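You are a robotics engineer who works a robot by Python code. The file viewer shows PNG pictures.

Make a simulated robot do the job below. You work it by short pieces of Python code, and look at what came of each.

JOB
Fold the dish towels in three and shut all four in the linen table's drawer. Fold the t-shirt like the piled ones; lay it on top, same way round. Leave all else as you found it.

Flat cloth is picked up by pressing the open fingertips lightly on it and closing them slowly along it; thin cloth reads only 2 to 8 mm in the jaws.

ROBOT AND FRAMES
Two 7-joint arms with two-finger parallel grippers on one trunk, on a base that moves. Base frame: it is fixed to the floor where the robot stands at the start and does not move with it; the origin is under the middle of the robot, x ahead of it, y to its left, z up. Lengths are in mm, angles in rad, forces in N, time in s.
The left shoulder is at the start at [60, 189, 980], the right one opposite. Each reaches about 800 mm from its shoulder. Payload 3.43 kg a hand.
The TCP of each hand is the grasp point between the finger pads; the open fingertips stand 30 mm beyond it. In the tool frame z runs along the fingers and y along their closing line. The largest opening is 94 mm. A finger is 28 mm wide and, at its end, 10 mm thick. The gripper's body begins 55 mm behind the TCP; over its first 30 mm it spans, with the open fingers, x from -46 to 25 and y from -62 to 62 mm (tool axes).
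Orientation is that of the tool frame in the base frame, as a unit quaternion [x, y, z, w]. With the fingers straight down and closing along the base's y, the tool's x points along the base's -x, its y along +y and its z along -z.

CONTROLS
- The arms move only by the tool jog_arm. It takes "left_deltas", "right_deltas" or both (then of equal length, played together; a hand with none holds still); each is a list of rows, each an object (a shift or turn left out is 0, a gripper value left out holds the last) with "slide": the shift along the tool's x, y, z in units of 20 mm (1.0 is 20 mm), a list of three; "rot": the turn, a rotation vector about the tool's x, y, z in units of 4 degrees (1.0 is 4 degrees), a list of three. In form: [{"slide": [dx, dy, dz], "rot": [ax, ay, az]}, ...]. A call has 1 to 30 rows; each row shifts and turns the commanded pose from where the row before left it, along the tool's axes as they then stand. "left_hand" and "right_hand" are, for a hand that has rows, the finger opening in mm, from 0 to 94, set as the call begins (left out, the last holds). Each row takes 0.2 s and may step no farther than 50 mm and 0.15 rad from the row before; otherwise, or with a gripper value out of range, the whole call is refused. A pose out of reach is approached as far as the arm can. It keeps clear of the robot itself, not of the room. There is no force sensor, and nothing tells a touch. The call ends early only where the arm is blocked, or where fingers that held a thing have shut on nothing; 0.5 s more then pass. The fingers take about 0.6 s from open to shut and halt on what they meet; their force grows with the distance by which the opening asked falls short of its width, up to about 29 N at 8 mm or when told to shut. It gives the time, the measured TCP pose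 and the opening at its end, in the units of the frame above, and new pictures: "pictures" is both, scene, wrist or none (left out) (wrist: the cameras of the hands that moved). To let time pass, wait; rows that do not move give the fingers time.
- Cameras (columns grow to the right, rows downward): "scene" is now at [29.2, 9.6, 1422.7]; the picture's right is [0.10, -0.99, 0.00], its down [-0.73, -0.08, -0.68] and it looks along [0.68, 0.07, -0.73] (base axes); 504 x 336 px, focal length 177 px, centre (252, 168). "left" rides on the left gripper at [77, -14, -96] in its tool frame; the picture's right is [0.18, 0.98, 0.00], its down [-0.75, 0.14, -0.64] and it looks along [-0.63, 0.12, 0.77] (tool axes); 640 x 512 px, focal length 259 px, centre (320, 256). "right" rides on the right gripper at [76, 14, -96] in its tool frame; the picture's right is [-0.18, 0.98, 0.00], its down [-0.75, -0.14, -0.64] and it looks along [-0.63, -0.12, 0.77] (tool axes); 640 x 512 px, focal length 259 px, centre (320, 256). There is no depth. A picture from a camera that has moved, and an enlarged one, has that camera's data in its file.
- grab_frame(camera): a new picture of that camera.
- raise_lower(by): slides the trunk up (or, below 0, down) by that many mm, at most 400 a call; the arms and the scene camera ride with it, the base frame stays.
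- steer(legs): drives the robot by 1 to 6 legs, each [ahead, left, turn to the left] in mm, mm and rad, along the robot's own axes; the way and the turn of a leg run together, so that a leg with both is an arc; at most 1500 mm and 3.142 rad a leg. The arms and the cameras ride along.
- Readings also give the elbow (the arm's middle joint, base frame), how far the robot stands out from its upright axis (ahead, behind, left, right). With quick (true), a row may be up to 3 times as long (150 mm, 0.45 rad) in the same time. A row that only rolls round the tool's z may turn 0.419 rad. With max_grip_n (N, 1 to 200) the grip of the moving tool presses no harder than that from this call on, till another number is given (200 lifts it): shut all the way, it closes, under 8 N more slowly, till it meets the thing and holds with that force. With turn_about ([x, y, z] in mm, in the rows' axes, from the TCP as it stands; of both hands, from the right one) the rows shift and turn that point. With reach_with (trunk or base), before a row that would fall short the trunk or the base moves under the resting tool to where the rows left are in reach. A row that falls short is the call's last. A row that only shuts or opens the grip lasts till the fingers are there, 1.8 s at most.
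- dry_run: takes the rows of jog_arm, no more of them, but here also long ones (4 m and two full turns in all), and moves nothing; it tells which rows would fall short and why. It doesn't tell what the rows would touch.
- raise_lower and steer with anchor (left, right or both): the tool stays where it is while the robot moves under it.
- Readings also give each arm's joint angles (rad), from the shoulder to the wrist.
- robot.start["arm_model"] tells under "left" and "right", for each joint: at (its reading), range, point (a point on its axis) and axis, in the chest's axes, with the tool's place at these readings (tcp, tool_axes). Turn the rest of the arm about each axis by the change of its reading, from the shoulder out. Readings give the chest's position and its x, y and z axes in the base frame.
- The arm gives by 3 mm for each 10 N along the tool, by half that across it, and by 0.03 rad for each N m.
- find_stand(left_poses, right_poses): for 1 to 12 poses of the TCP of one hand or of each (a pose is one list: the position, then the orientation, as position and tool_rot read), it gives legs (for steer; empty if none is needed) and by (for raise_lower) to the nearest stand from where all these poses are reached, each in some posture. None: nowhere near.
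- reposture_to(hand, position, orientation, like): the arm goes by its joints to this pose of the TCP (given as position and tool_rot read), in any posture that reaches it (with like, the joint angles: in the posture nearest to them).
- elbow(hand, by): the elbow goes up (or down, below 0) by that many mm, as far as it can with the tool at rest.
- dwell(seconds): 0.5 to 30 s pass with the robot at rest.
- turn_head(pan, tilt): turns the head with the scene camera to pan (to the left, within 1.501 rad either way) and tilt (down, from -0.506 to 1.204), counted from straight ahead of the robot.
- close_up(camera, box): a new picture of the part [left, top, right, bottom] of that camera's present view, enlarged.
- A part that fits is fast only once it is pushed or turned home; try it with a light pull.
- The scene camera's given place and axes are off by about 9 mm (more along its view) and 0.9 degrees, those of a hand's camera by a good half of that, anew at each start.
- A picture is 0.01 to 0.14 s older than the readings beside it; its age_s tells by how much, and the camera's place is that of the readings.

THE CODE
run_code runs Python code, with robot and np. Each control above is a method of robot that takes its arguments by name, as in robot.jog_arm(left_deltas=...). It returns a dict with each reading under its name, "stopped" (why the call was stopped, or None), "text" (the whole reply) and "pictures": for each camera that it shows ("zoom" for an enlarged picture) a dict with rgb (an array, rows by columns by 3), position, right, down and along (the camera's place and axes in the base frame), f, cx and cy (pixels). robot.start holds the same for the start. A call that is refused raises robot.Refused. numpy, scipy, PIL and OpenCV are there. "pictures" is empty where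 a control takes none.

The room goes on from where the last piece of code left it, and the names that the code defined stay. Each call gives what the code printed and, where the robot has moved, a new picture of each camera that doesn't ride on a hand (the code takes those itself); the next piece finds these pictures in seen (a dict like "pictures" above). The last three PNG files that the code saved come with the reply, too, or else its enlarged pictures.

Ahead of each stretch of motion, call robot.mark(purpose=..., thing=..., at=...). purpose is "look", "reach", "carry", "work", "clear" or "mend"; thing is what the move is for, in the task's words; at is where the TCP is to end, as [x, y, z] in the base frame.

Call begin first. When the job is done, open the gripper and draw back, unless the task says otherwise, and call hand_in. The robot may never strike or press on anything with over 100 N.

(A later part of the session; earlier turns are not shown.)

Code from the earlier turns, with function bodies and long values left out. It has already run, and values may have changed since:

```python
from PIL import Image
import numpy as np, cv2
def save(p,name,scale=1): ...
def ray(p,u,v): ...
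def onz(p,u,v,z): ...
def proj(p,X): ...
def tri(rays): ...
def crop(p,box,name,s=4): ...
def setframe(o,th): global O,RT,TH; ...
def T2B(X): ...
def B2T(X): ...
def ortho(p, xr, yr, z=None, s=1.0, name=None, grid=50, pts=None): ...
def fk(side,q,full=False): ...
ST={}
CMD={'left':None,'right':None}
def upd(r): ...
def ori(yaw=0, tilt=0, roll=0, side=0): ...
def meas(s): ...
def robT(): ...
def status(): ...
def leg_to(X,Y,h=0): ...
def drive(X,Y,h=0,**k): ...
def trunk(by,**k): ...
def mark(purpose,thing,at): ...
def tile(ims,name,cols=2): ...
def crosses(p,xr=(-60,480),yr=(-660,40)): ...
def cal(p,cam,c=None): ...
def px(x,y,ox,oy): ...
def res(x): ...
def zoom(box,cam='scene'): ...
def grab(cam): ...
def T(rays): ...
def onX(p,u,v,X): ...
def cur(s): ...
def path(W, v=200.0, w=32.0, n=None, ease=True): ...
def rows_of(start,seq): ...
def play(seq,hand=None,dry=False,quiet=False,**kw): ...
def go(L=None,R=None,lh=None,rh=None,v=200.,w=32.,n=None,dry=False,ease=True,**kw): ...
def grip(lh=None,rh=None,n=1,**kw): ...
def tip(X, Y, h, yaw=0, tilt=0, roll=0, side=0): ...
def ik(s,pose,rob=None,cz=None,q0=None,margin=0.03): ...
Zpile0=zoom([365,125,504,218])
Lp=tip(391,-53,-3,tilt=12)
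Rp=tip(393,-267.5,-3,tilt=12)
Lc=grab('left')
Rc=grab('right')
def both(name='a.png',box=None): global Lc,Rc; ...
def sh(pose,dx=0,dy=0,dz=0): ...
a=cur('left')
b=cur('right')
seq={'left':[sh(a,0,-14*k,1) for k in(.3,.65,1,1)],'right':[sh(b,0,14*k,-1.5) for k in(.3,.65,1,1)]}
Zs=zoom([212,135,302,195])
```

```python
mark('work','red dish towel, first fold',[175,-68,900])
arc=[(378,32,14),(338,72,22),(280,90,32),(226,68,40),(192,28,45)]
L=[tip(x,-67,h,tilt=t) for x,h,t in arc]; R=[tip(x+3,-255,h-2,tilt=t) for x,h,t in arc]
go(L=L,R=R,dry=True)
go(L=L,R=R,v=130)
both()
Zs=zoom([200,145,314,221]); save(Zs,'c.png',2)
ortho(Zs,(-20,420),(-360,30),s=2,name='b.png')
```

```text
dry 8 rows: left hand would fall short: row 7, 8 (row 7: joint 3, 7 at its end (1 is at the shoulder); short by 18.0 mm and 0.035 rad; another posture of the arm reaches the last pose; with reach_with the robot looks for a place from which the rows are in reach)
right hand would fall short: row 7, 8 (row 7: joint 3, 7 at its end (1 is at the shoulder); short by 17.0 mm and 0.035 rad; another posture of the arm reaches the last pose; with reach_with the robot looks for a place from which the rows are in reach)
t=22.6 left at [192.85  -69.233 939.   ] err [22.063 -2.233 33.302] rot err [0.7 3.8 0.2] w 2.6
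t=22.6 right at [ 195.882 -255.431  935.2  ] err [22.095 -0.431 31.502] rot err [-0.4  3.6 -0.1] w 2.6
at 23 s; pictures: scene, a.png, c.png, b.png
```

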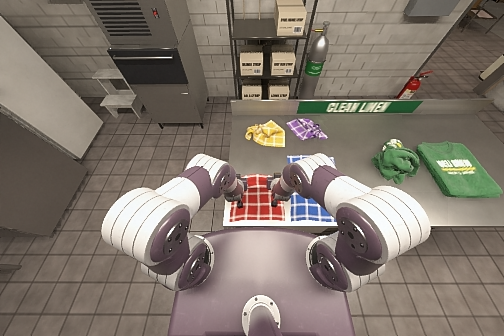

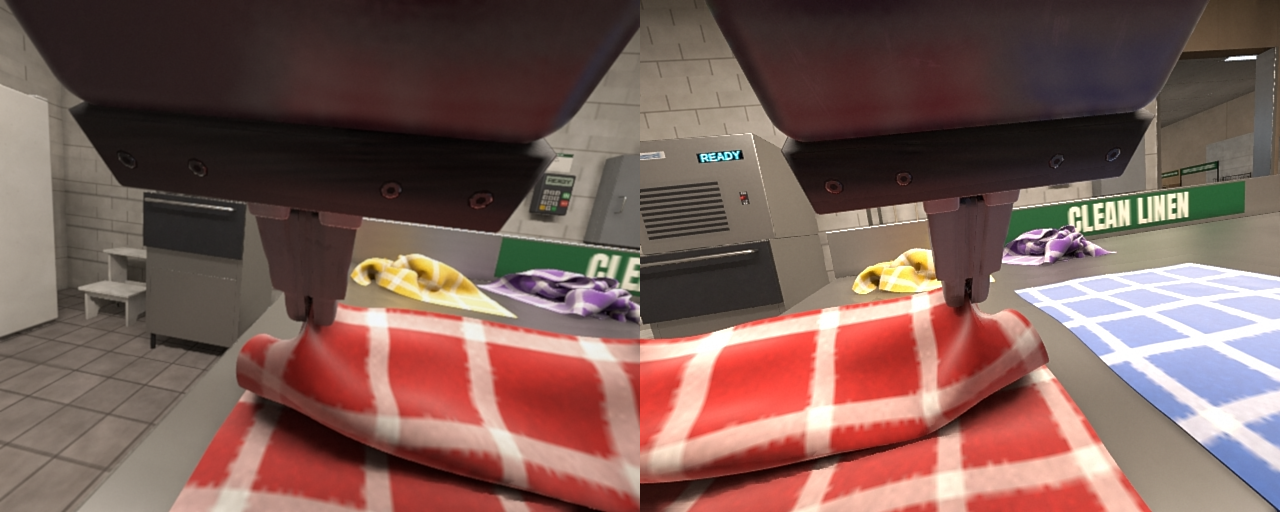

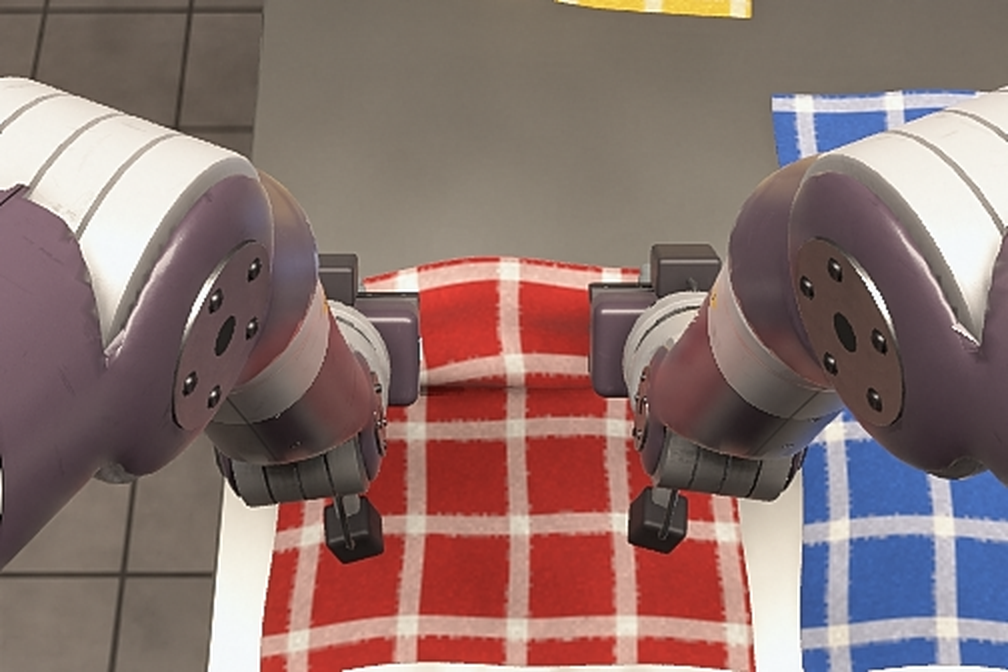

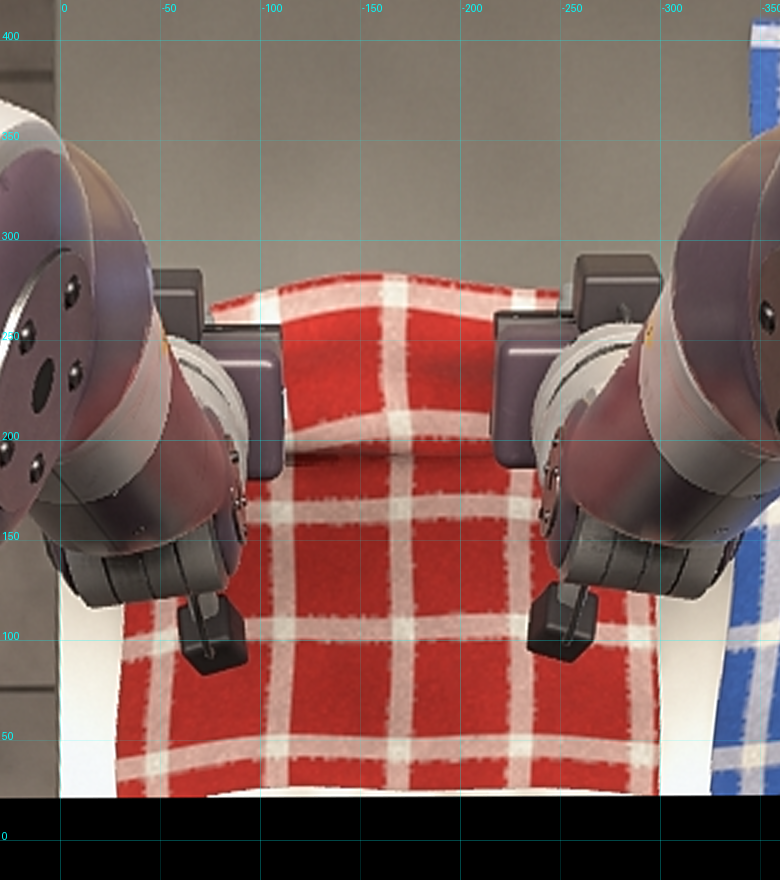

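```python
status()
print(ST)
CMD['left']=CMD['right']=None
a=zoom([250,60,500,260],'left'); b=zoom([140,60,390,260],'right')
tile([Image.fromarray(a['rgb']).rotate(180),Image.fromarray(b['rgb']).rotate(180)],'a.png')
for s in('left','right'):
    print(fk(s,ST[s+'_joint angles'],True)[2])
```

```text
t 22.6 robot [-236.504 -164.808   -0.001] chest z 1281.7
  left [192.85  -69.233 939.   ] z-axis [ 0.658  0.011 -0.753] y-axis [-0.002  1.     0.012] w 2.6 q [-0.389, 0.209, 1.674, 1.096, -2.642, 0.576, 3.007]
  right [ 195.882 -255.431  935.2  ] z-axis [ 0.661 -0.006 -0.75 ] y-axis [ 0.001  1.    -0.008] w 2.6 q [-0.401, 0.246, 1.662, 1.072, -2.637, 0.578, 3.012]
{'stopped': None, 'time': 22.6, 'left_position': [1001.0, 229.4, 939.0], 'left_tool_rot': [0.275, 0.895, -0.097, 0.338], 'left_width': 2.6, 'left_joint angles': [-0.389, 0.209, 1.674, 1.096, -2.642, 0.576, 3.007], 'left_elbow': [843.9, 368.9, 1355.2], 'right_position': [899.3, 73.4, 935.2], 'right_tool_rot': [0.273, 0.895, -0.107, 0.337], 'right_width': 2.6, 'right_joint angles': [-0.401, 0.246, 1.662, 1.072, -2.637, 0.578, 3.012], 'right_elbow': [709.9, 165.8, 1351.1], 'trunk travel left (down, up)': [-852.0, 138.0], 'robot x, y, heading': [591.7, 390.5, -0.595], 'stands out': [470.0, 260.0, 270.0, 280.0], 'chest position': [593.7, 389.8, 1281.7], 'chest axes': [[0.8274, -0.5616, -0.001], [0.5616, 0.8274, -0.0001], [0.0009, -0.0005, 1.0]], 'head pan, tilt': [0.0, 1.002], 'arm_model': {'left': {'at': [0.26128, 0.23283, 0.24784, 1.7476, -0.00192, 0.92293, -0.25848], 'range': [[-2.25147, 2.25147], [-0.31416, 2.70526], [-0.45379, 1.65806], [0.03491, 2.56563], [-2.86234, 2.86234], [-2.00713, 0.95993], [-3.00197, 3.00197]], 'point': [[59.1, 188.4, -99.5], [59.0, 188.4, 0.5], [94.2, 197.8, 155.1], [194.7, 224.6, 279.9],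 [281.4, 247.8, 254.6], [422.1, 285.5, 142.4], [421.5, 285.4, 72.4]], 'axis': [[-0.0011, -0.0004, 1.0], [-0.2583, 0.9661, 0.0002], [-0.2583, 0.9661, 0.0002], [-0.2583, 0.9661, 0.0002], [-0.7654, -0.2047, 0.6102], [-0.2572, 0.9664, 0.0017], [0.0086, 0.0006, 1.0]], 'slides': [False, False, False, False, False, False, False], 'tcp': [420.4, 285.4, -62.6], 'tool_axes': [[-1.0, -0.0015, 0.0086], [-0.0015, 1.0, -0.0006], [-0.0086, -0.0006, -1.0]]}, 'right': {'at': [-0.31433, -0.00017, 0.10071, 2.0923, 0.00209, 0.94894, 0.31573], 'range': [[-2.25147, 2.25147], [-0.31416, 2.70526], [-0.45379, 1.65806], [0.03491, 2.56563], [-2.86234, 2.86234], [-2.00713, 0.95993], [-3.00197, 3.00197]], 'point': [[59.1, -189.2, -99.6], [59.0, -189.3, 0.4], [58.8, -189.3, 159.1], [106.6, -173.8, 313.7], [192.7, -145.8, 291.5], [335.0, -99.5, 184.5], [335.0, -99.4, 114.5]], 'axis': [[0.0011, 0.0004, -1.0], [-0.3092, 0.951, 0.0001], [-0.3092, 0.951, 0.0001], [-0.3092, 0.951, 0.0001], [0.7734, 0.2515, -0.5819], [-0.3081, 0.9514, 0.0017], [0.0002, 0.0019, -1.0]], 'slides': [False, False, False, False, False, False, False], 'tcp': [335.0, -99.1, -20.5], 'tool_axes': [[-1.0, 0.0025, -0.0002], [0.0025, 1.0, 0.0019], [0.0002, 0.0019, -1.0]]}}, "left joints allow a turn about the tool's z of": [6.109, 0.0], "right joints allow a turn about the tool's z of": [0.0, -6.109], 'left hand out of reach, approached as far as the arm can': 'row 11 (row 11: joint 3, 7 at its end (1 is at the shoulder); short by 27.0 mm and 0.052 rad)', 'right hand out of reach, approached as far as the arm can': 'row 11 (row 11: joint 3, 7 at its end (1 is at the shoulder); short by 25.0 mm and 0.035 rad)'}
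[[  59.1    188.4    -99.5  ]
 [  59.022  188.386    0.5  ]
 [  89.314  175.842  155.914]
 [ 219.279  122.599   74.258]
 [ 264.041  104.341   -5.481]
 [ 291.806   93.062 -186.888]
 [ 338.153   93.914 -239.344]]
[[  59.1   -189.2    -99.6  ]
 [  59.005 -189.299    0.4  ]
 [  94.411 -174.202  154.362]
 [ 221.94  -120.156   69.265]
 [ 266.298 -101.345  -10.539]
 [ 293.654  -89.743 -192.085]
 [ 340.045  -90.141 -244.503]]
at 23 s; pictures: a.png
```

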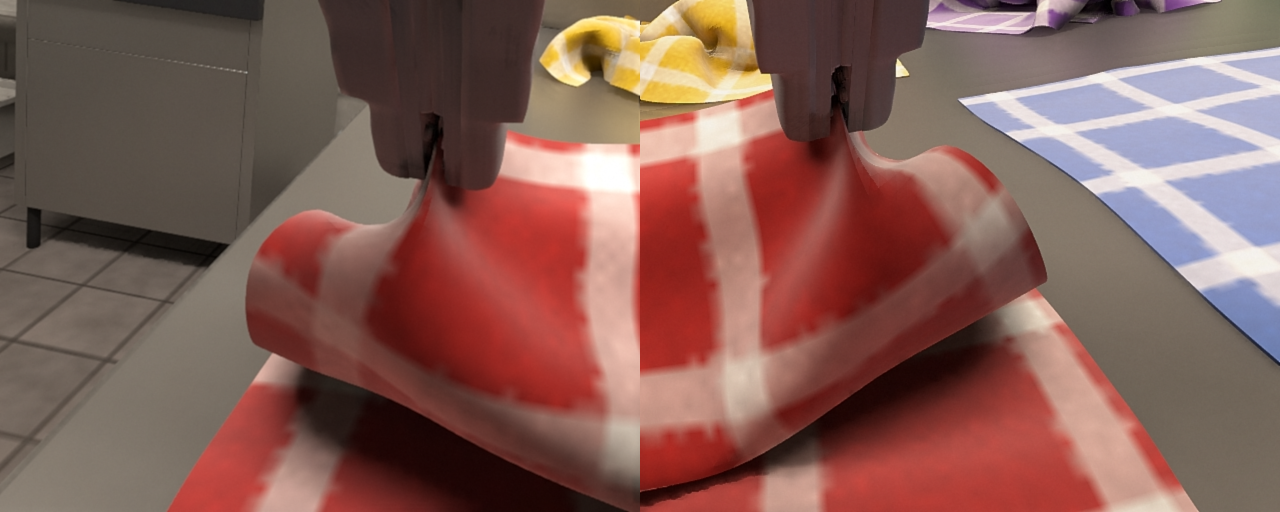

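```python
def track(seq,rob=None,cz=None):
    out={}
    for s in seq:
        q=np.array(ST[s+'_joint angles']);Q=[]
        for pose in seq[s]:
            q,e=ik(s,pose,q0=q,margin=0.0,rob=rob,cz=cz);Q.append(np.r_[q,e])
        out[s]=np.array(Q)
    return out
def go(L=None,R=None,lh=None,rh=None,v=200.,w=32.,n=None,dry=False,ease=True,force=False,**kw):
    W={};hand={}
    if L is not None: W['left']=L
    if R is not None: W['right']=R
    if lh is not None: hand['left']=lh
    if rh is not None: hand['right']=rh
    seq=path(W,v,w,n,ease); N=len(next(iter(seq.values())))
    idx=np.unique(np.linspace(0,N-1,min(N,30)).round().astype(int))
    d=robot.dry_run(**{s+'_deltas':rows_of(cur(s),[seq[s][i] for i in idx]) for s in seq})
    ok='every row is in reach' in d['text']
    if dry or not ok:
        print('dry',N,'rows:',d['text'])
        for s,Q in track(seq).items(): print(s,'j5',Q[:,4].round(1),'\n   j6',Q[:,5].round(1),'\n   end',Q[-1])
        if dry: return ok
        if not force: raise RuntimeError('not in reach; nothing moved')
    r=play(seq,hand,**kw)
    for s in seq:
        if any(k.startswith(s+' hand out of reach') for k in r): print(r['text']); CMD[s]=None
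    return r
arc=[(245,82,36),(290,88,27),(345,66,18),(381,28,13),(392,4,12)]
L=[tip(x,-67,h,tilt=t) for x,h,t in arc]; R=[tip(x+3,-255,h-2,tilt=t) for x,h,t in arc]
go(L=L,R=R,dry=True,v=130)
for rx in(-236,-220,-205,-190):
    print(rx,[(t,round(ik('left',tip(378,-42,0,tilt=t,roll=-90),rob=(rx,-165,0),q0=[0,1.3,.2,.9,0,.6,1.5])[1],1)) for t in(0,3,6)])
```

```text
dry 11 rows: left hand would fall short: row 7 (row 7: the arm can't take that pose from this posture; short by 19.0 mm and 0.052 rad; another posture of the arm reaches the last pose; with reach_with the robot looks for a place from which the rows are in reach)
right hand would fall short: row 7 (row 7: the arm can't take that pose from this posture; short by 19.0 mm and 0.052 rad; another posture of the arm reaches the last pose; with reach_with the robot looks for a place from which the rows are in reach)
left j5 [-2.6 -2.6 -2.5 -2.4 -2.2 -1.7 -0.5 -0.2 -0.1 -0.1 -0.1] 
   j6 [0.5 0.4 0.3 0.2 0.1 0.1 0.1 0.3 0.4 0.5 0.5] 
   end [-0.173  1.606 -0.174  0.99  -0.072  0.515  0.233  0.   ]
right j5 [-2.6 -2.6 -2.5 -2.3 -2.1 -1.6 -0.4 -0.2 -0.1 -0.1 -0.1] 
   j6 [0.5 0.4 0.3 0.2 0.1 0.1 0.2 0.3 0.4 0.5 0.5] 
   end [-0.189  1.639 -0.189  0.941 -0.075  0.547  0.248  0.   ]
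-236 [(0, 2.1), (3, 0.0), (6, 0.0)]
-220 [(0, 0.0), (3, 0.0), (6, 0.0)]
-205 [(0, 0.0), (3, 0.0), (6, 0.0)]
-190 [(0, 0.0), (3, 0.0), (6, 0.0)]
at 23 s; pictures: scene
```

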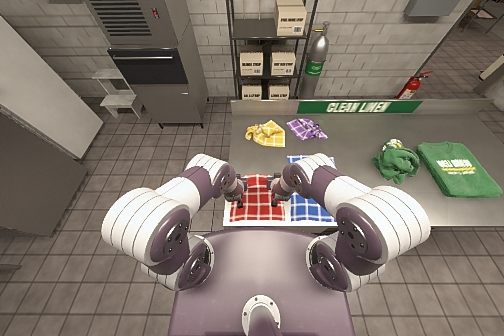

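```python
for sd,v in((0,80),(8,110),(8,80)):
    sds=[sd*0.7,sd,sd*0.8,sd*0.2,0]
    L=[tip(x,-67,h,tilt=t,side=a) for (x,h,t),a in zip(arc,sds)]; R=[tip(x+3,-255,h-2,tilt=t,side=-a) for (x,h,t),a in zip(arc,sds)]
    print(sd,v); go(L=L,R=R,dry=True,v=v)
```

```text
0 80
dry 16 rows: left hand would fall short: row 10 (row 10: the arm can't take that pose from this posture; short by 13.0 mm and 0.035 rad; another posture of the arm reaches the last pose; with reach_with the robot looks for a place from which the rows are in reach)
left j5 [-2.6 -2.6 -2.6 -2.6 -2.5 -2.3 -2.2 -2.1 -1.6 -0.6 -0.3 -0.2 -0.1 -0.1 -0.1 -0.1] 
   j6 [0.5 0.5 0.4 0.3 0.2 0.2 0.1 0.1 0.1 0.1 0.2 0.3 0.4 0.4 0.5 0.5] 
   end [-0.173  1.642 -0.245  1.026 -0.072  0.515  0.233  0.   ]
right j5 [-2.6 -2.6 -2.6 -2.5 -2.4 -2.3 -2.2 -2.  -1.4 -0.5 -0.3 -0.2 -0.1 -0.1 -0.1 -0.1] 
   j6 [0.5 0.5 0.4 0.3 0.2 0.2 0.1 0.1 0.1 0.1 0.2 0.3 0.4 0.5 0.5 0.5] 
   end [-0.189  1.664 -0.238  0.965 -0.075  0.547  0.248  0.   ]
8 110
dry 12 rows: every row is in reach
left j5 [-2.6 -2.4 -2.2 -2.  -1.8 -1.5 -1.1 -0.7 -0.4 -0.2 -0.1 -0.1] 
   j6 [0.5 0.5 0.4 0.3 0.3 0.2 0.2 0.3 0.3 0.4 0.5 0.5] 
   end [-0.173  1.58  -0.12   0.961 -0.072  0.517  0.232  0.   ]
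right j5 [-2.6 -2.4 -2.2 -2.  -1.7 -1.5 -1.  -0.6 -0.4 -0.2 -0.1 -0.1] 
   j6 [0.5 0.5 0.4 0.3 0.3 0.2 0.2 0.3 0.4 0.4 0.5 0.5] 
   end [-0.189  1.605 -0.118  0.902 -0.075  0.549  0.248  0.   ]
8 80
dry 16 rows: every row is in reach
left j5 [-2.6 -2.5 -2.3 -2.2 -2.1 -1.9 -1.7 -1.5 -1.2 -0.9 -0.6 -0.4 -0.3 -0.2 -0.1 -0.1] 
   j6 [0.5 0.5 0.4 0.4 0.3 0.3 0.3 0.2 0.2 0.3 0.3 0.3 0.4 0.4 0.5 0.5] 
   end [-0.173  1.592 -0.145  0.974 -0.072  0.516  0.232  0.   ]
right j5 [-2.6 -2.4 -2.3 -2.2 -2.  -1.9 -1.7 -1.5 -1.2 -0.8 -0.6 -0.4 -0.3 -0.2 -0.1 -0.1] 
   j6 [0.5 0.5 0.4 0.4 0.3 0.3 0.3 0.2 0.2 0.3 0.3 0.4 0.4 0.5 0.5 0.5] 
   end [-0.189  1.617 -0.143  0.916 -0.075  0.548  0.248  0.   ]
at 23 s; pictures: scene
```

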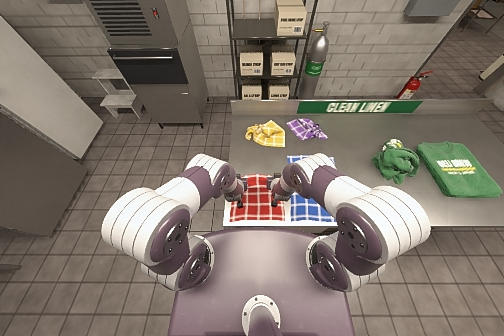

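```python
mark('mend','red dish towel, lay the flap back',[385,-67,882])
sd=8; sds=[sd*0.7,sd,sd*0.8,sd*0.2,0]
L=[tip(x,-67,h,tilt=t,side=a) for (x,h,t),a in zip(arc,sds)]; R=[tip(x+3,-255,h-2,tilt=t,side=-a) for (x,h,t),a in zip(arc,sds)]
go(L=L,R=R,v=95)
status()
both('b.png')
go(L=[tip(392,-58,5,tilt=12),tip(385,-50,45,tilt=8,roll=-10)],R=[tip(395,-264,3,tilt=12),tip(388,-272,45,tilt=8,roll=10)],lh=30,rh=30,v=[25,100])
both()
Zs=zoom([192,125,312,205]);ortho(Zs,(100,440),(-360,30),s=2,name='c.png')
```

```text
t=25.9 left at [386.682 -67.32  883.8  ] err [ 0.919 -0.32  -0.039] rot err [-0.2 -0.3  0.2] w 2.6
t=25.9 right at [ 388.977 -255.464  882.2  ] err [ 0.214 -0.464  0.361] rot err [ 0.  -0.5 -0.2] w 2.6
t 25.9 robot [-236.504 -164.808   -0.001] chest z 1281.9
  left [386.682 -67.32  883.8  ] z-axis [ 0.213 -0.003 -0.977] y-axis [-0.004  1.    -0.004] w 2.6 q [-0.173, 1.6, -0.194, 1.028, -0.075, 0.494, 0.243]
  right [ 388.977 -255.464  882.2  ] z-axis [ 0.216 -0.001 -0.976] y-axis [0.004 1.    0.   ] w 2.6 q [-0.188, 1.609, -0.171, 0.974, -0.084, 0.515, 0.26]
t=28.0 left at [381.477 -50.322 924.7  ] err [ 0.652 -0.322  0.347] rot err [0.2 0.1 0. ] w 29.4
t=28.0 right at [ 383.451 -272.832  924.5  ] err [-0.374 -0.832  0.147] rot err [ 0.1 -0.2 -0.2] w 30.4
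at 28 s; pictures: scene, b.png, a.png, c.png
```

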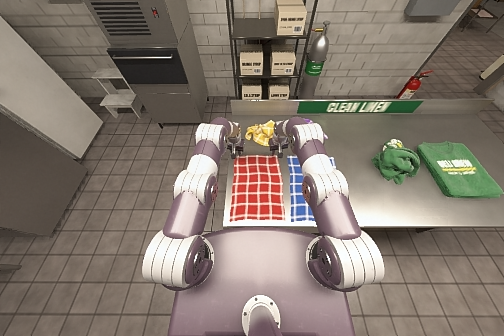

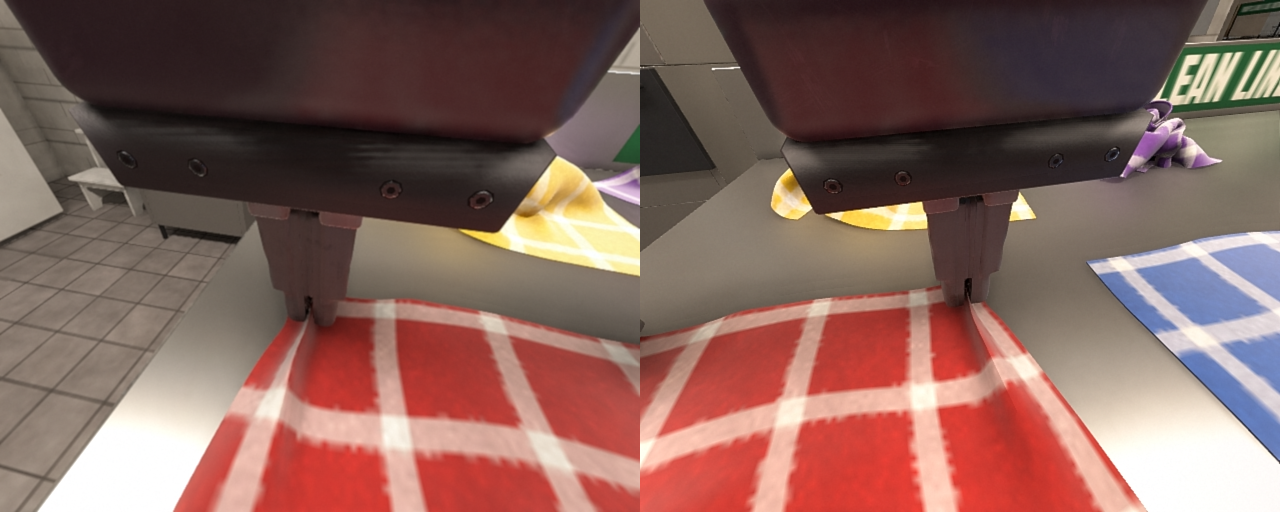

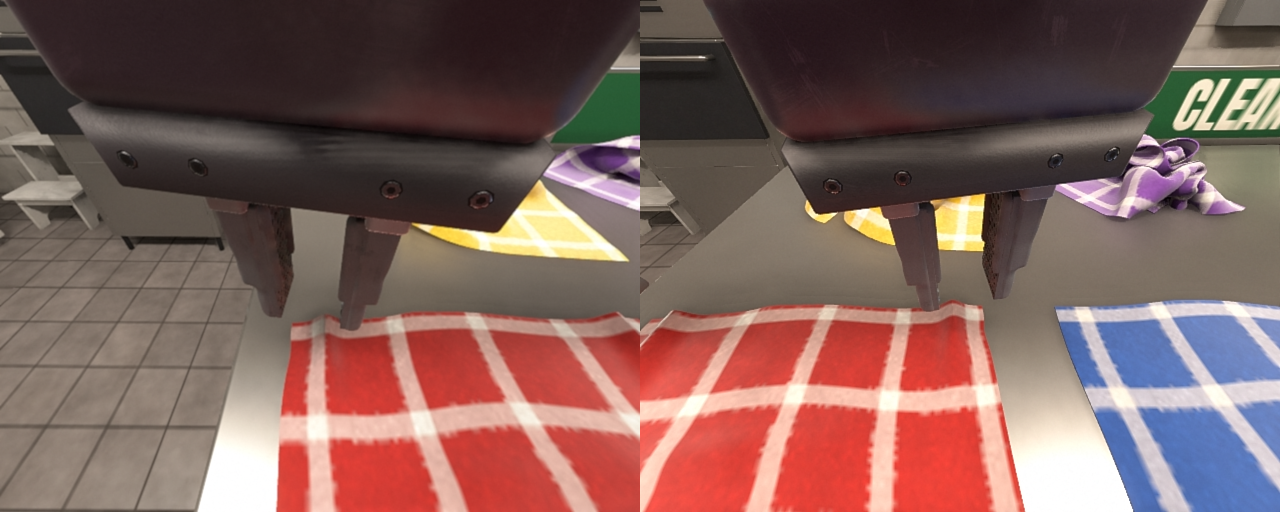

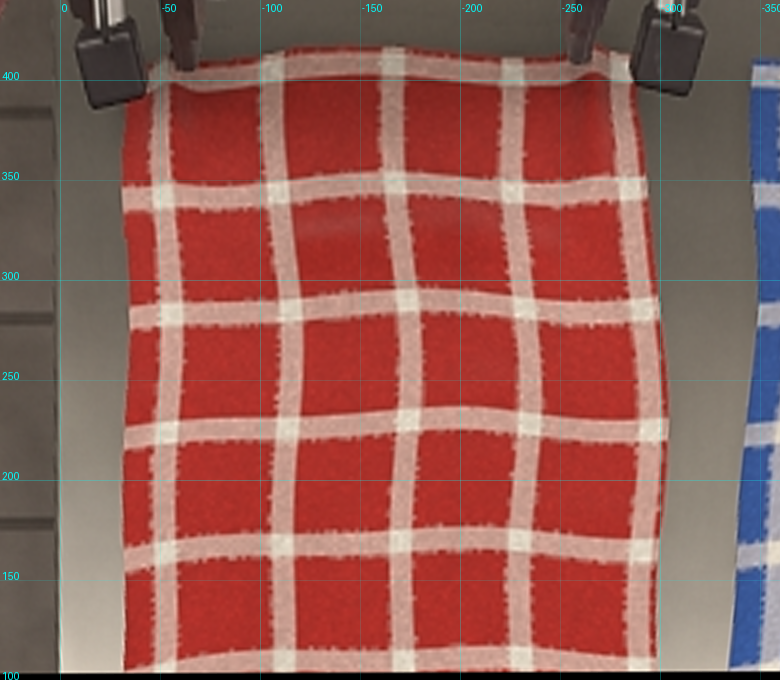

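```python
mark('reach','red dish towel, far edge',[385,-50,878])
drive(-208,-165)
HO={'left':0.,'right':-2.3}   # touch height of each hand against the model
def QL(X,Y,h,tilt=0,side=0,yaw=0): return tip(X,Y,h+HO['left'],yaw=yaw,tilt=tilt,side=side,roll=-90)
def QR(X,Y,h,tilt=0,side=0,yaw=0): return tip(X,Y,h+HO['right'],yaw=yaw,tilt=tilt,side=side,roll=90)
go(L=[QL(384,-50,22)],R=[QR(388,-271,22)],w=40)
both()
tile([ortho(p,(300,450),(-320,0),s=2) for p in (Lc,Rc)],'b.png'); status()
```

```text
t=32.5 left at [383.779 -50.336 900.   ] err [-0.221 -0.336  0.   ] rot err [-0.   0.2  0.1] w 29.4
t=32.5 right at [ 387.822 -271.086  897.6  ] err [-0.178 -0.086 -0.1  ] rot err [ 0.   0.3 -0.2] w 30.4
t 32.5 robot [-209.718 -163.732   -0.001] chest z 1281.7
  left [383.779 -50.336 900.   ] z-axis [-0.003 -0.001 -1.   ] y-axis [ 1.     0.002 -0.003] w 29.4 q [-0.14, 1.559, -0.164, 0.979, 0.0, 0.77, -1.429]
  right [ 387.822 -271.086  897.6  ] z-axis [-0.004  0.    -1.   ] y-axis [-1.     0.003  0.004] w 30.4 q [-0.154, 1.581, -0.15, 0.909, 0.0, 0.803, -1.414]
at 32 s; pictures: scene, a.png, b.png
```

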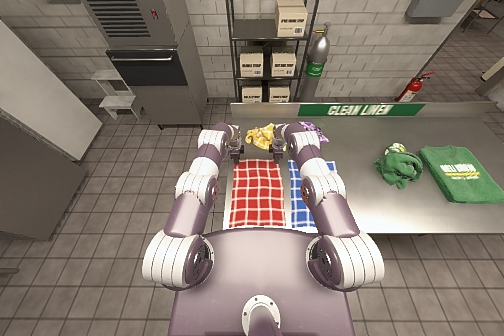

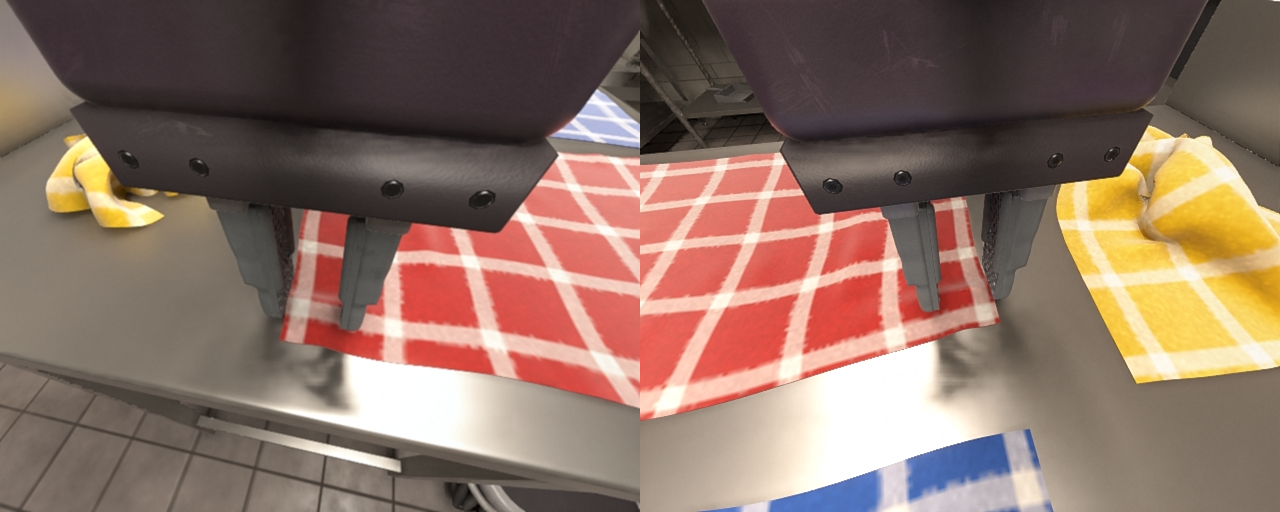

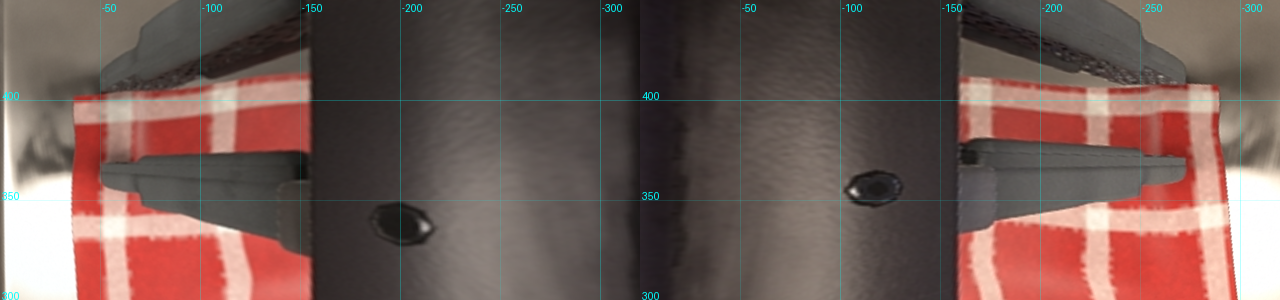

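```python
def pinch(sides,dirs,op,rows=8,force=20,dz=0):
    # close slowly along the cloth; the hands drift by half the opening so that the inner fingers stay put
    seq={s:[sh(cur(s),dirs[s][0]*(op/2-3)*k/rows,dirs[s][1]*(op/2-3)*k/rows,dz*min(1,k/2)) for k in range(1,rows+1)] for s in sides}
    play(seq,{s:0 for s in sides},max_grip_n=7)
    play({s:[cur(s)] for s in sides},{s:0 for s in sides},max_grip_n=force)
go(L=[QL(381.5,-52,-2)],R=[QR(386.5,-274,-2)],v=60)
mark('work','red dish towel, pinch far edge',[372,-52,877])
pinch(('left','right'),{'left':(-1,0),'right':(-1,0)},30,rows=7)
both(box=[200,100,440,292])
Zs=zoom([192,125,312,205]);save(Zs,'c.png',2)
```

```text
t=33.5 left at [381.96  -52.288 879.2  ] err [ 0.46  -0.288  3.2  ] rot err [0.1 0.1 0.1] w 29.4
t=33.5 right at [ 385.618 -273.54   875.5  ] err [-0.882  0.46   1.8  ] rot err [-0.   0.2 -0.3] w 30.4
t=35.4 left at [370.646 -52.689 879.3  ] err [ 1.146 -0.689  3.3  ] rot err [-0.1 -0.1  0.1] w 2.6
t=35.4 right at [ 374.085 -274.33   875.3  ] err [-0.415 -0.33   1.6  ] rot err [-0.1 -0.1 -0. ] w 2.3
t=36.0 left at [370.396 -52.496 879.3  ] err [ 0.896 -0.496  3.3  ] rot err [ 0.1 -0.1 -0. ] w 2.6
t=36.0 right at [ 374.141 -274.413  875.3  ] err [-0.359 -0.413  1.6  ] rot err [ 0. -0. -0.] w 2.6
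at 36 s; pictures: scene, a.png, c.png
```

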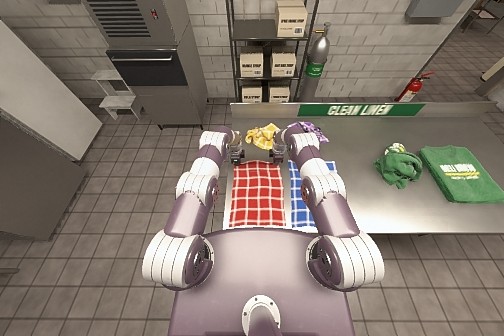

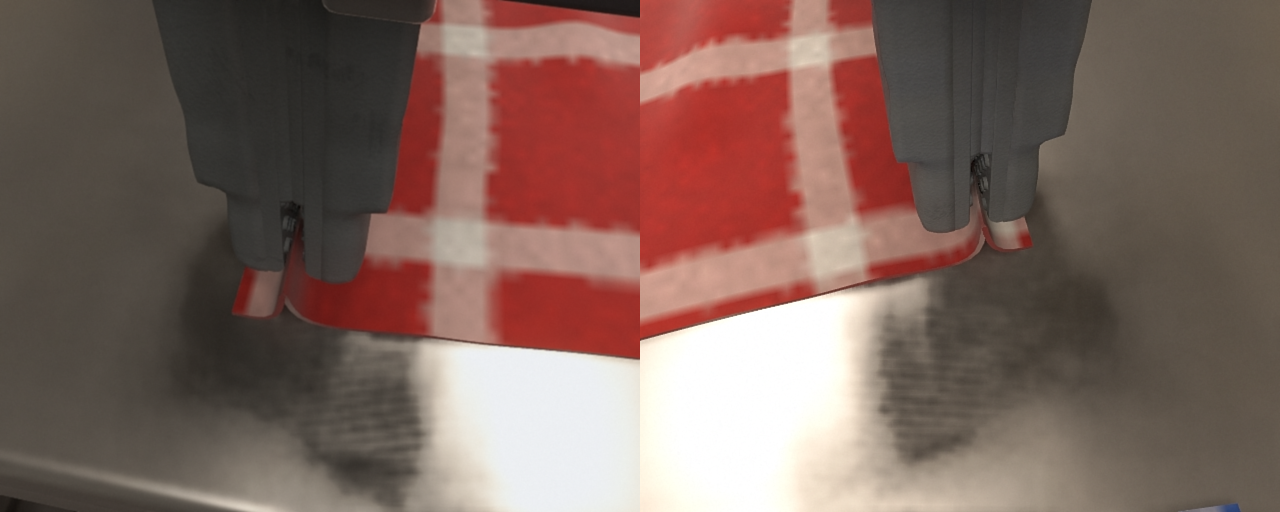

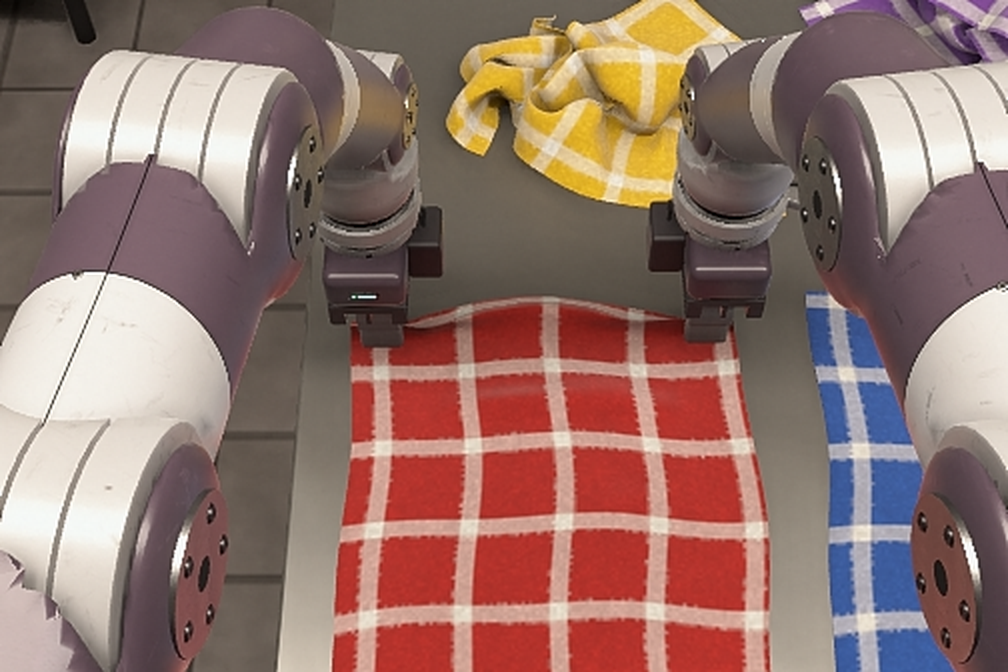

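```python
mark('work','red dish towel, first fold',[205,-52,900])
arc=[(361,30,0),(330,68,2),(283,86,5),(238,64,8),(208,26,10)]
go(L=[QL(x,-52,h,tilt=t) for x,h,t in arc],R=[QR(x+3,-276,h,tilt=t) for x,h,t in arc],v=130,lh=0,rh=0,max_grip_n=20)
both()
Zs=zoom([200,145,314,235]); save(Zs,'c.png',2)
ortho(Zs,(-20,420),(-360,30),s=2,name='b.png'); status()
```

```text
t=38.5 left at [202.987 -52.974 903.3  ] err [ 0.196 -0.974 -0.244] rot err [-0.1  0.   0. ] w 2.6
t=38.5 right at [ 205.906 -275.812  901.9  ] err [0.115 0.188 0.656] rot err [0.1 0.1 0. ] w 2.6
t 38.5 robot [-209.718 -163.732   -0.001] chest z 1281.7
  left [202.987 -52.974 903.3  ] z-axis [ 0.173 -0.002 -0.985] y-axis [0.985 0.001 0.173] w 2.6 q [-0.241, 0.513, 1.199, 1.213, -0.726, 0.059, -0.606]
  right [ 205.906 -275.812  901.9  ] z-axis [ 0.172  0.001 -0.985] y-axis [-0.985 -0.001 -0.172] w 2.6 q [-0.241, 0.543, 1.162, 1.225, -0.785, 0.058, -0.55]
at 39 s; pictures: scene, a.png, c.png, b.png
```

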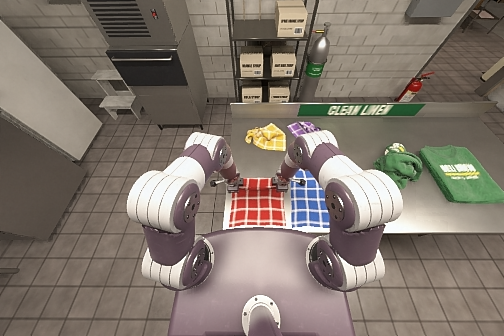

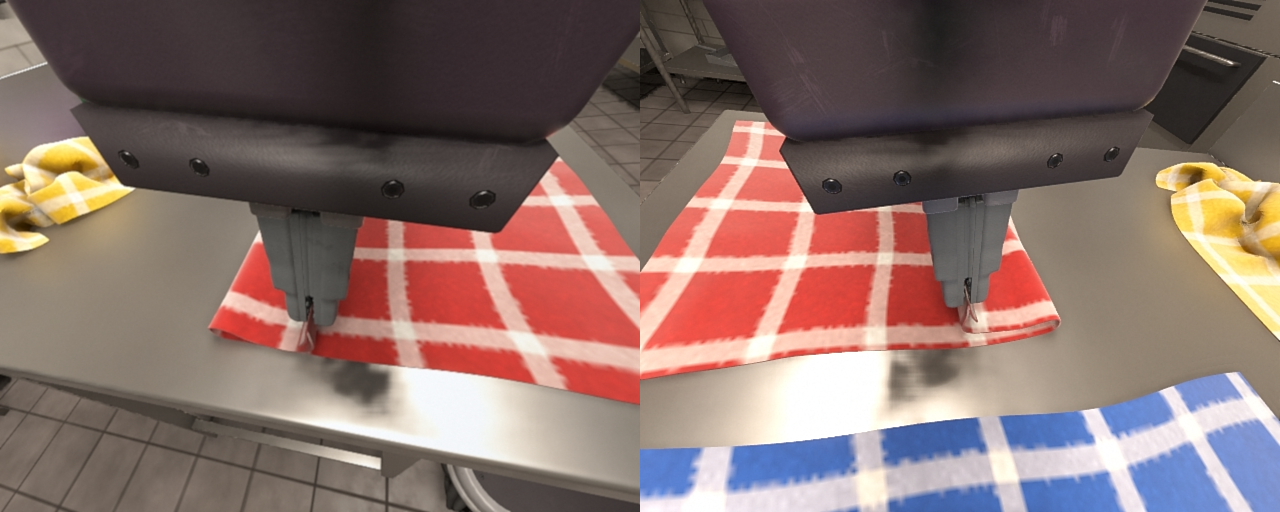

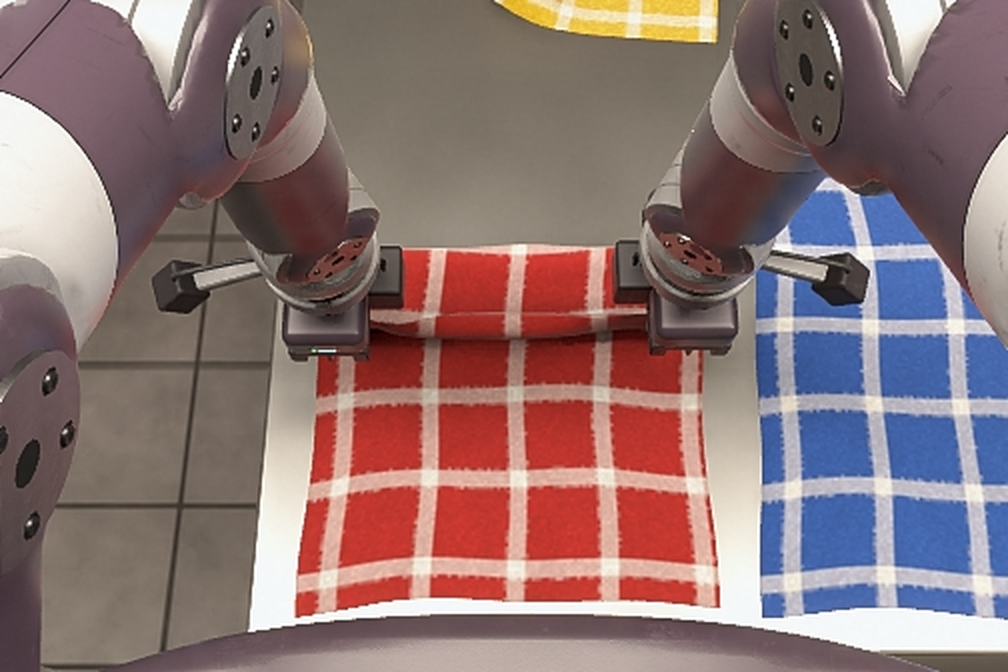

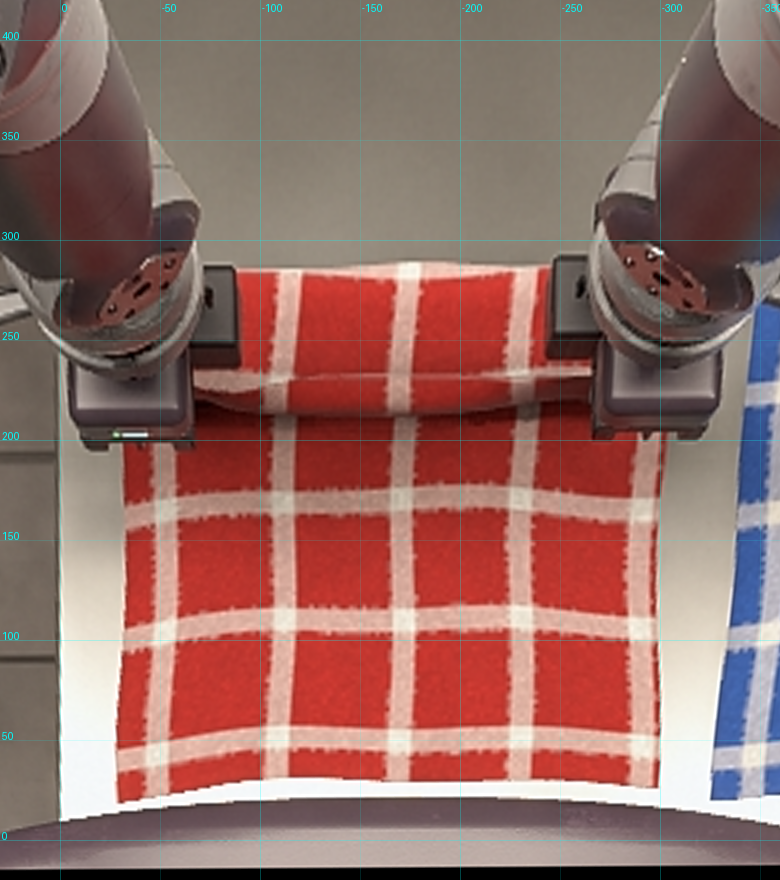

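```python
go(L=[QL(195,-52,8,tilt=0)],R=[QR(197,-277,8,tilt=0)],v=60,w=20)
both('b.png',box=[140,60,440,300])
mark('clear','red dish towel',[175,-52,886])
go(L=[QL(176,-52,8)],R=[QR(178,-277,8)],lh=36,rh=36,v=40)
both(box=[140,60,440,300])
Zs=zoom([200,145,314,235]); ortho(Zs,(-20,320),(-360,30),s=2,name='c.png'); status()
```

```text
t=40.0 left at [194.441 -52.471 886.5  ] err [-0.559 -0.471  0.5  ] rot err [ 0.2 -0.1 -0. ] w 2.6
t=40.0 right at [ 195.452 -276.235  884.1  ] err [-1.548  0.765  0.4  ] rot err [-0.  -0.3 -0. ] w 2.6
t=41.3 left at [176.414 -52.579 886.8  ] err [ 0.414 -0.579  0.8  ] rot err [ 0.2 -0.1 -0. ] w 36.4
t=41.3 right at [ 177.843 -276.785  884.1  ] err [-0.157  0.215  0.4  ] rot err [ 0.6  0.4 -0. ] w 35.6
t 41.3 robot [-209.635 -163.676   -0.001] chest z 1282.4
  left [176.414 -52.579 886.8  ] z-axis [ 0.002  0.004 -1.   ] y-axis [ 1.    -0.     0.002] w 36.4 q [-0.237, 0.962, 0.459, 1.71, -0.515, 0.01, -0.817]
  right [ 177.843 -276.785  884.1  ] z-axis [-0.008  0.011 -1.   ] y-axis [-1.     0.     0.008] w 35.6 q [-0.227, 1.18, 0.059, 1.939, -0.305, -0.035, -1.04]
at 41 s; pictures: scene, b.png, a.png, c.png
```

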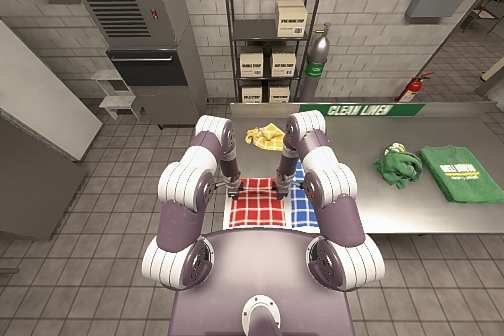

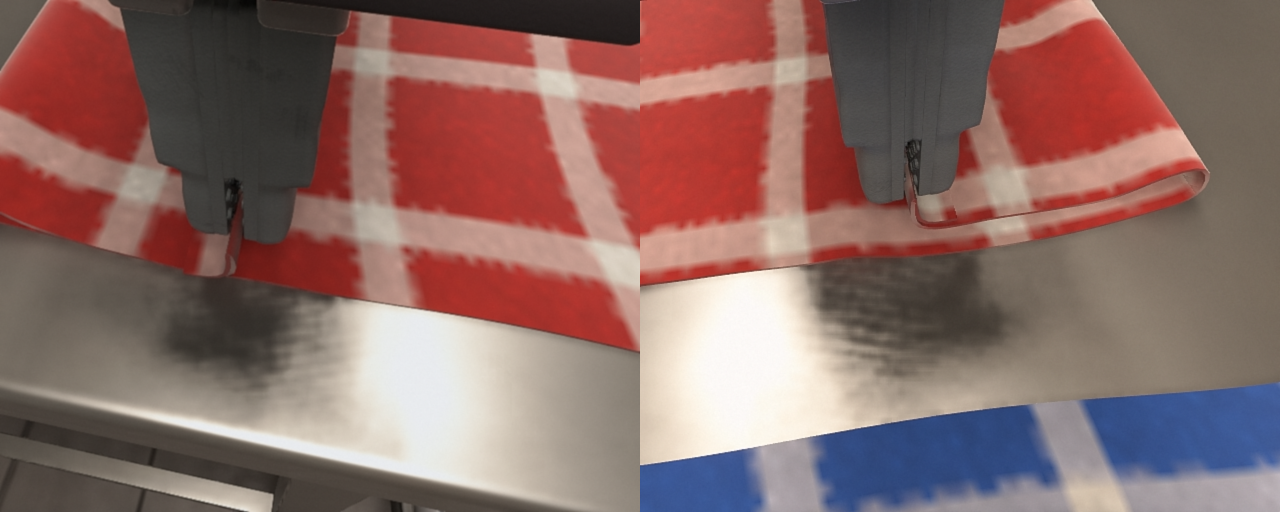

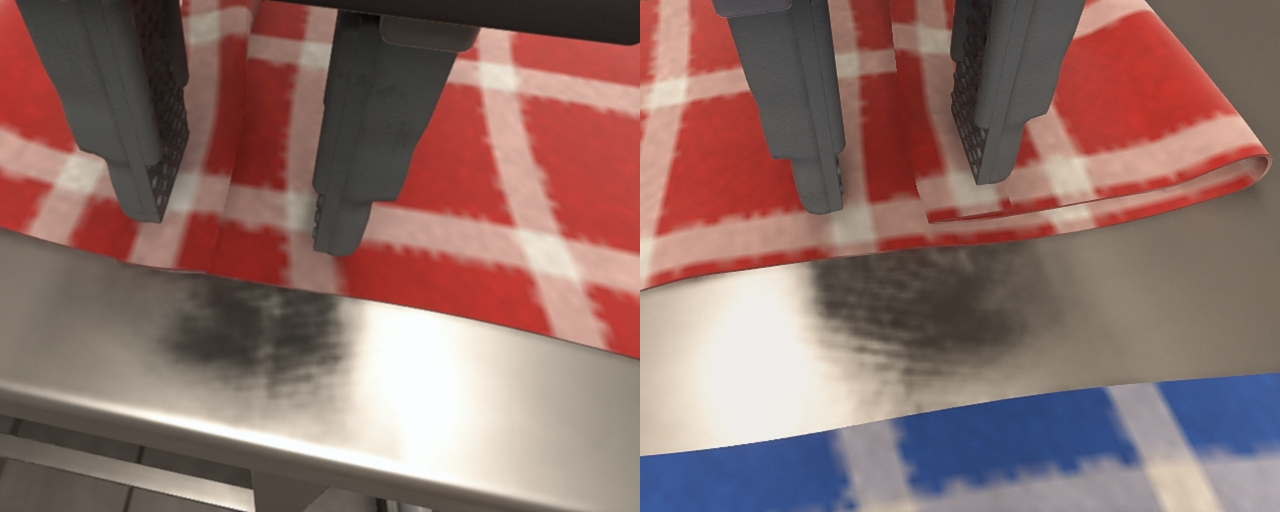

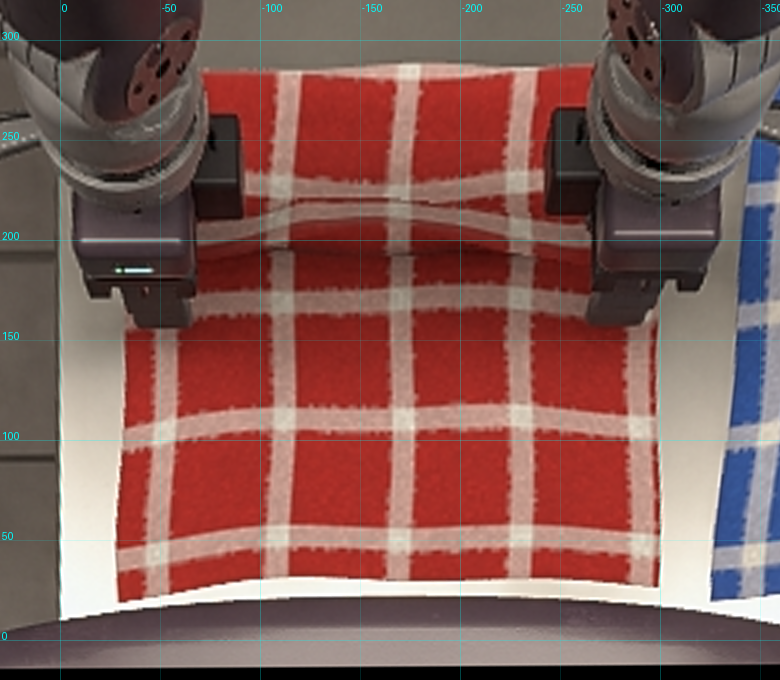

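```python
grip(68,68)
both(box=[140,60,440,300])
Zs=zoom([200,145,314,235]); ortho(Zs,(-20,320),(-360,30),s=2,name='c.png')
```

```text
t=42.0 left at [175.666 -52.722 885.9  ] err [-0.334 -0.722 -0.1  ] rot err [ 0.3 -0.  -0. ] w 67.6
t=42.0 right at [ 177.537 -276.509  884.5  ] err [-0.463  0.491  0.8  ] rot err [ 0.5  0.5 -0. ] w 67.6
at 42 s; pictures: scene, a.png, c.png
```

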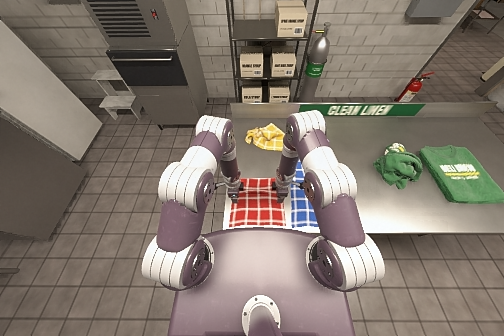

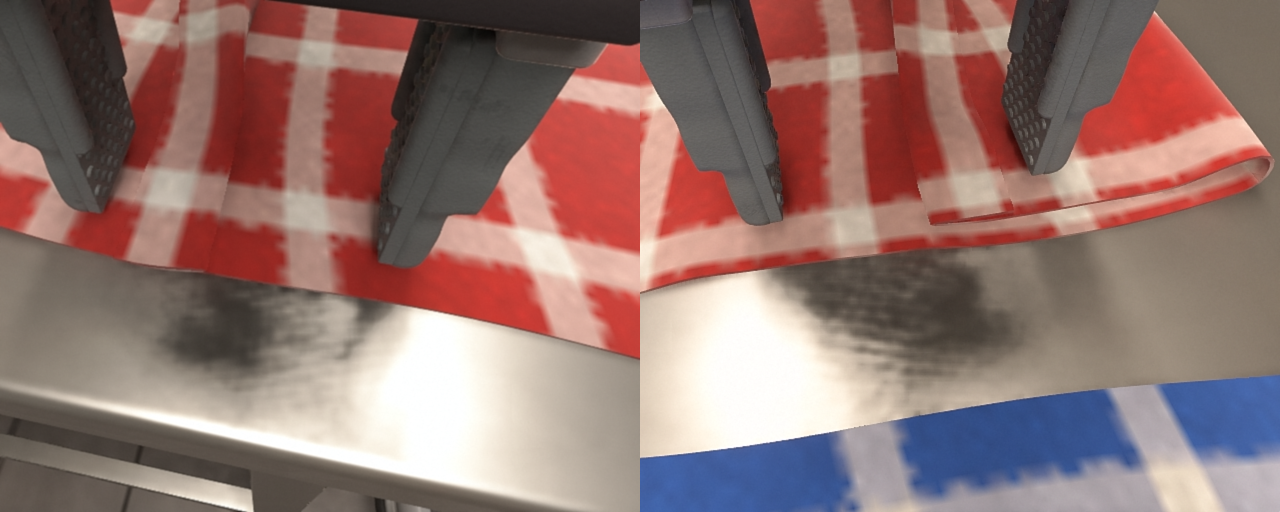

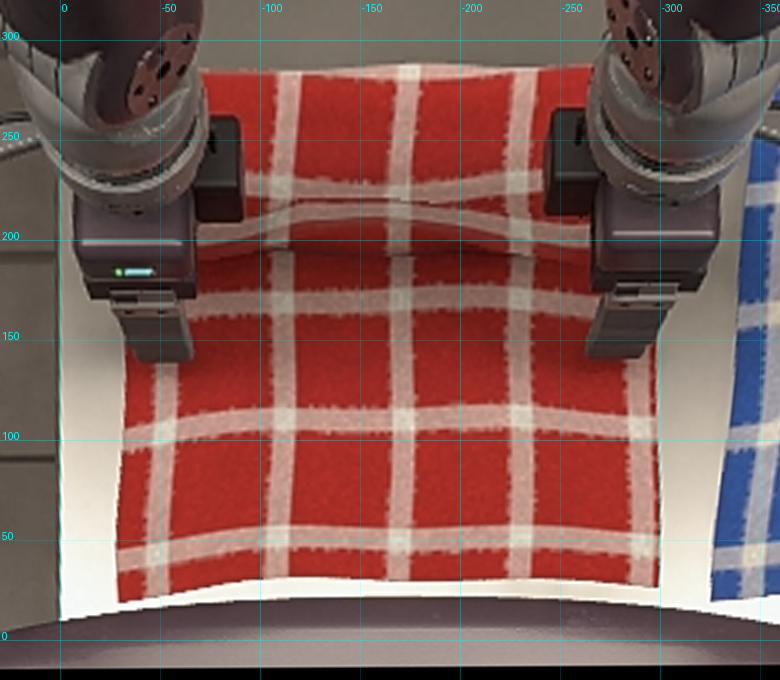

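```python
Lc=grab('left');Rc=grab('right')
a=zoom([180,60,420,252],'left'); b=zoom([200,60,440,252],'right')
tile([ortho(a,(130,300),(-130,-10),z=852,s=5,grid=10),ortho(b,(130,300),(-320,-200),z=852,s=5,grid=10)],'a.png')
Zs=zoom([230,170,284,206]); save(Zs,'b.png',2)
```

```text
at 42 s; pictures: a.png, b.png
```

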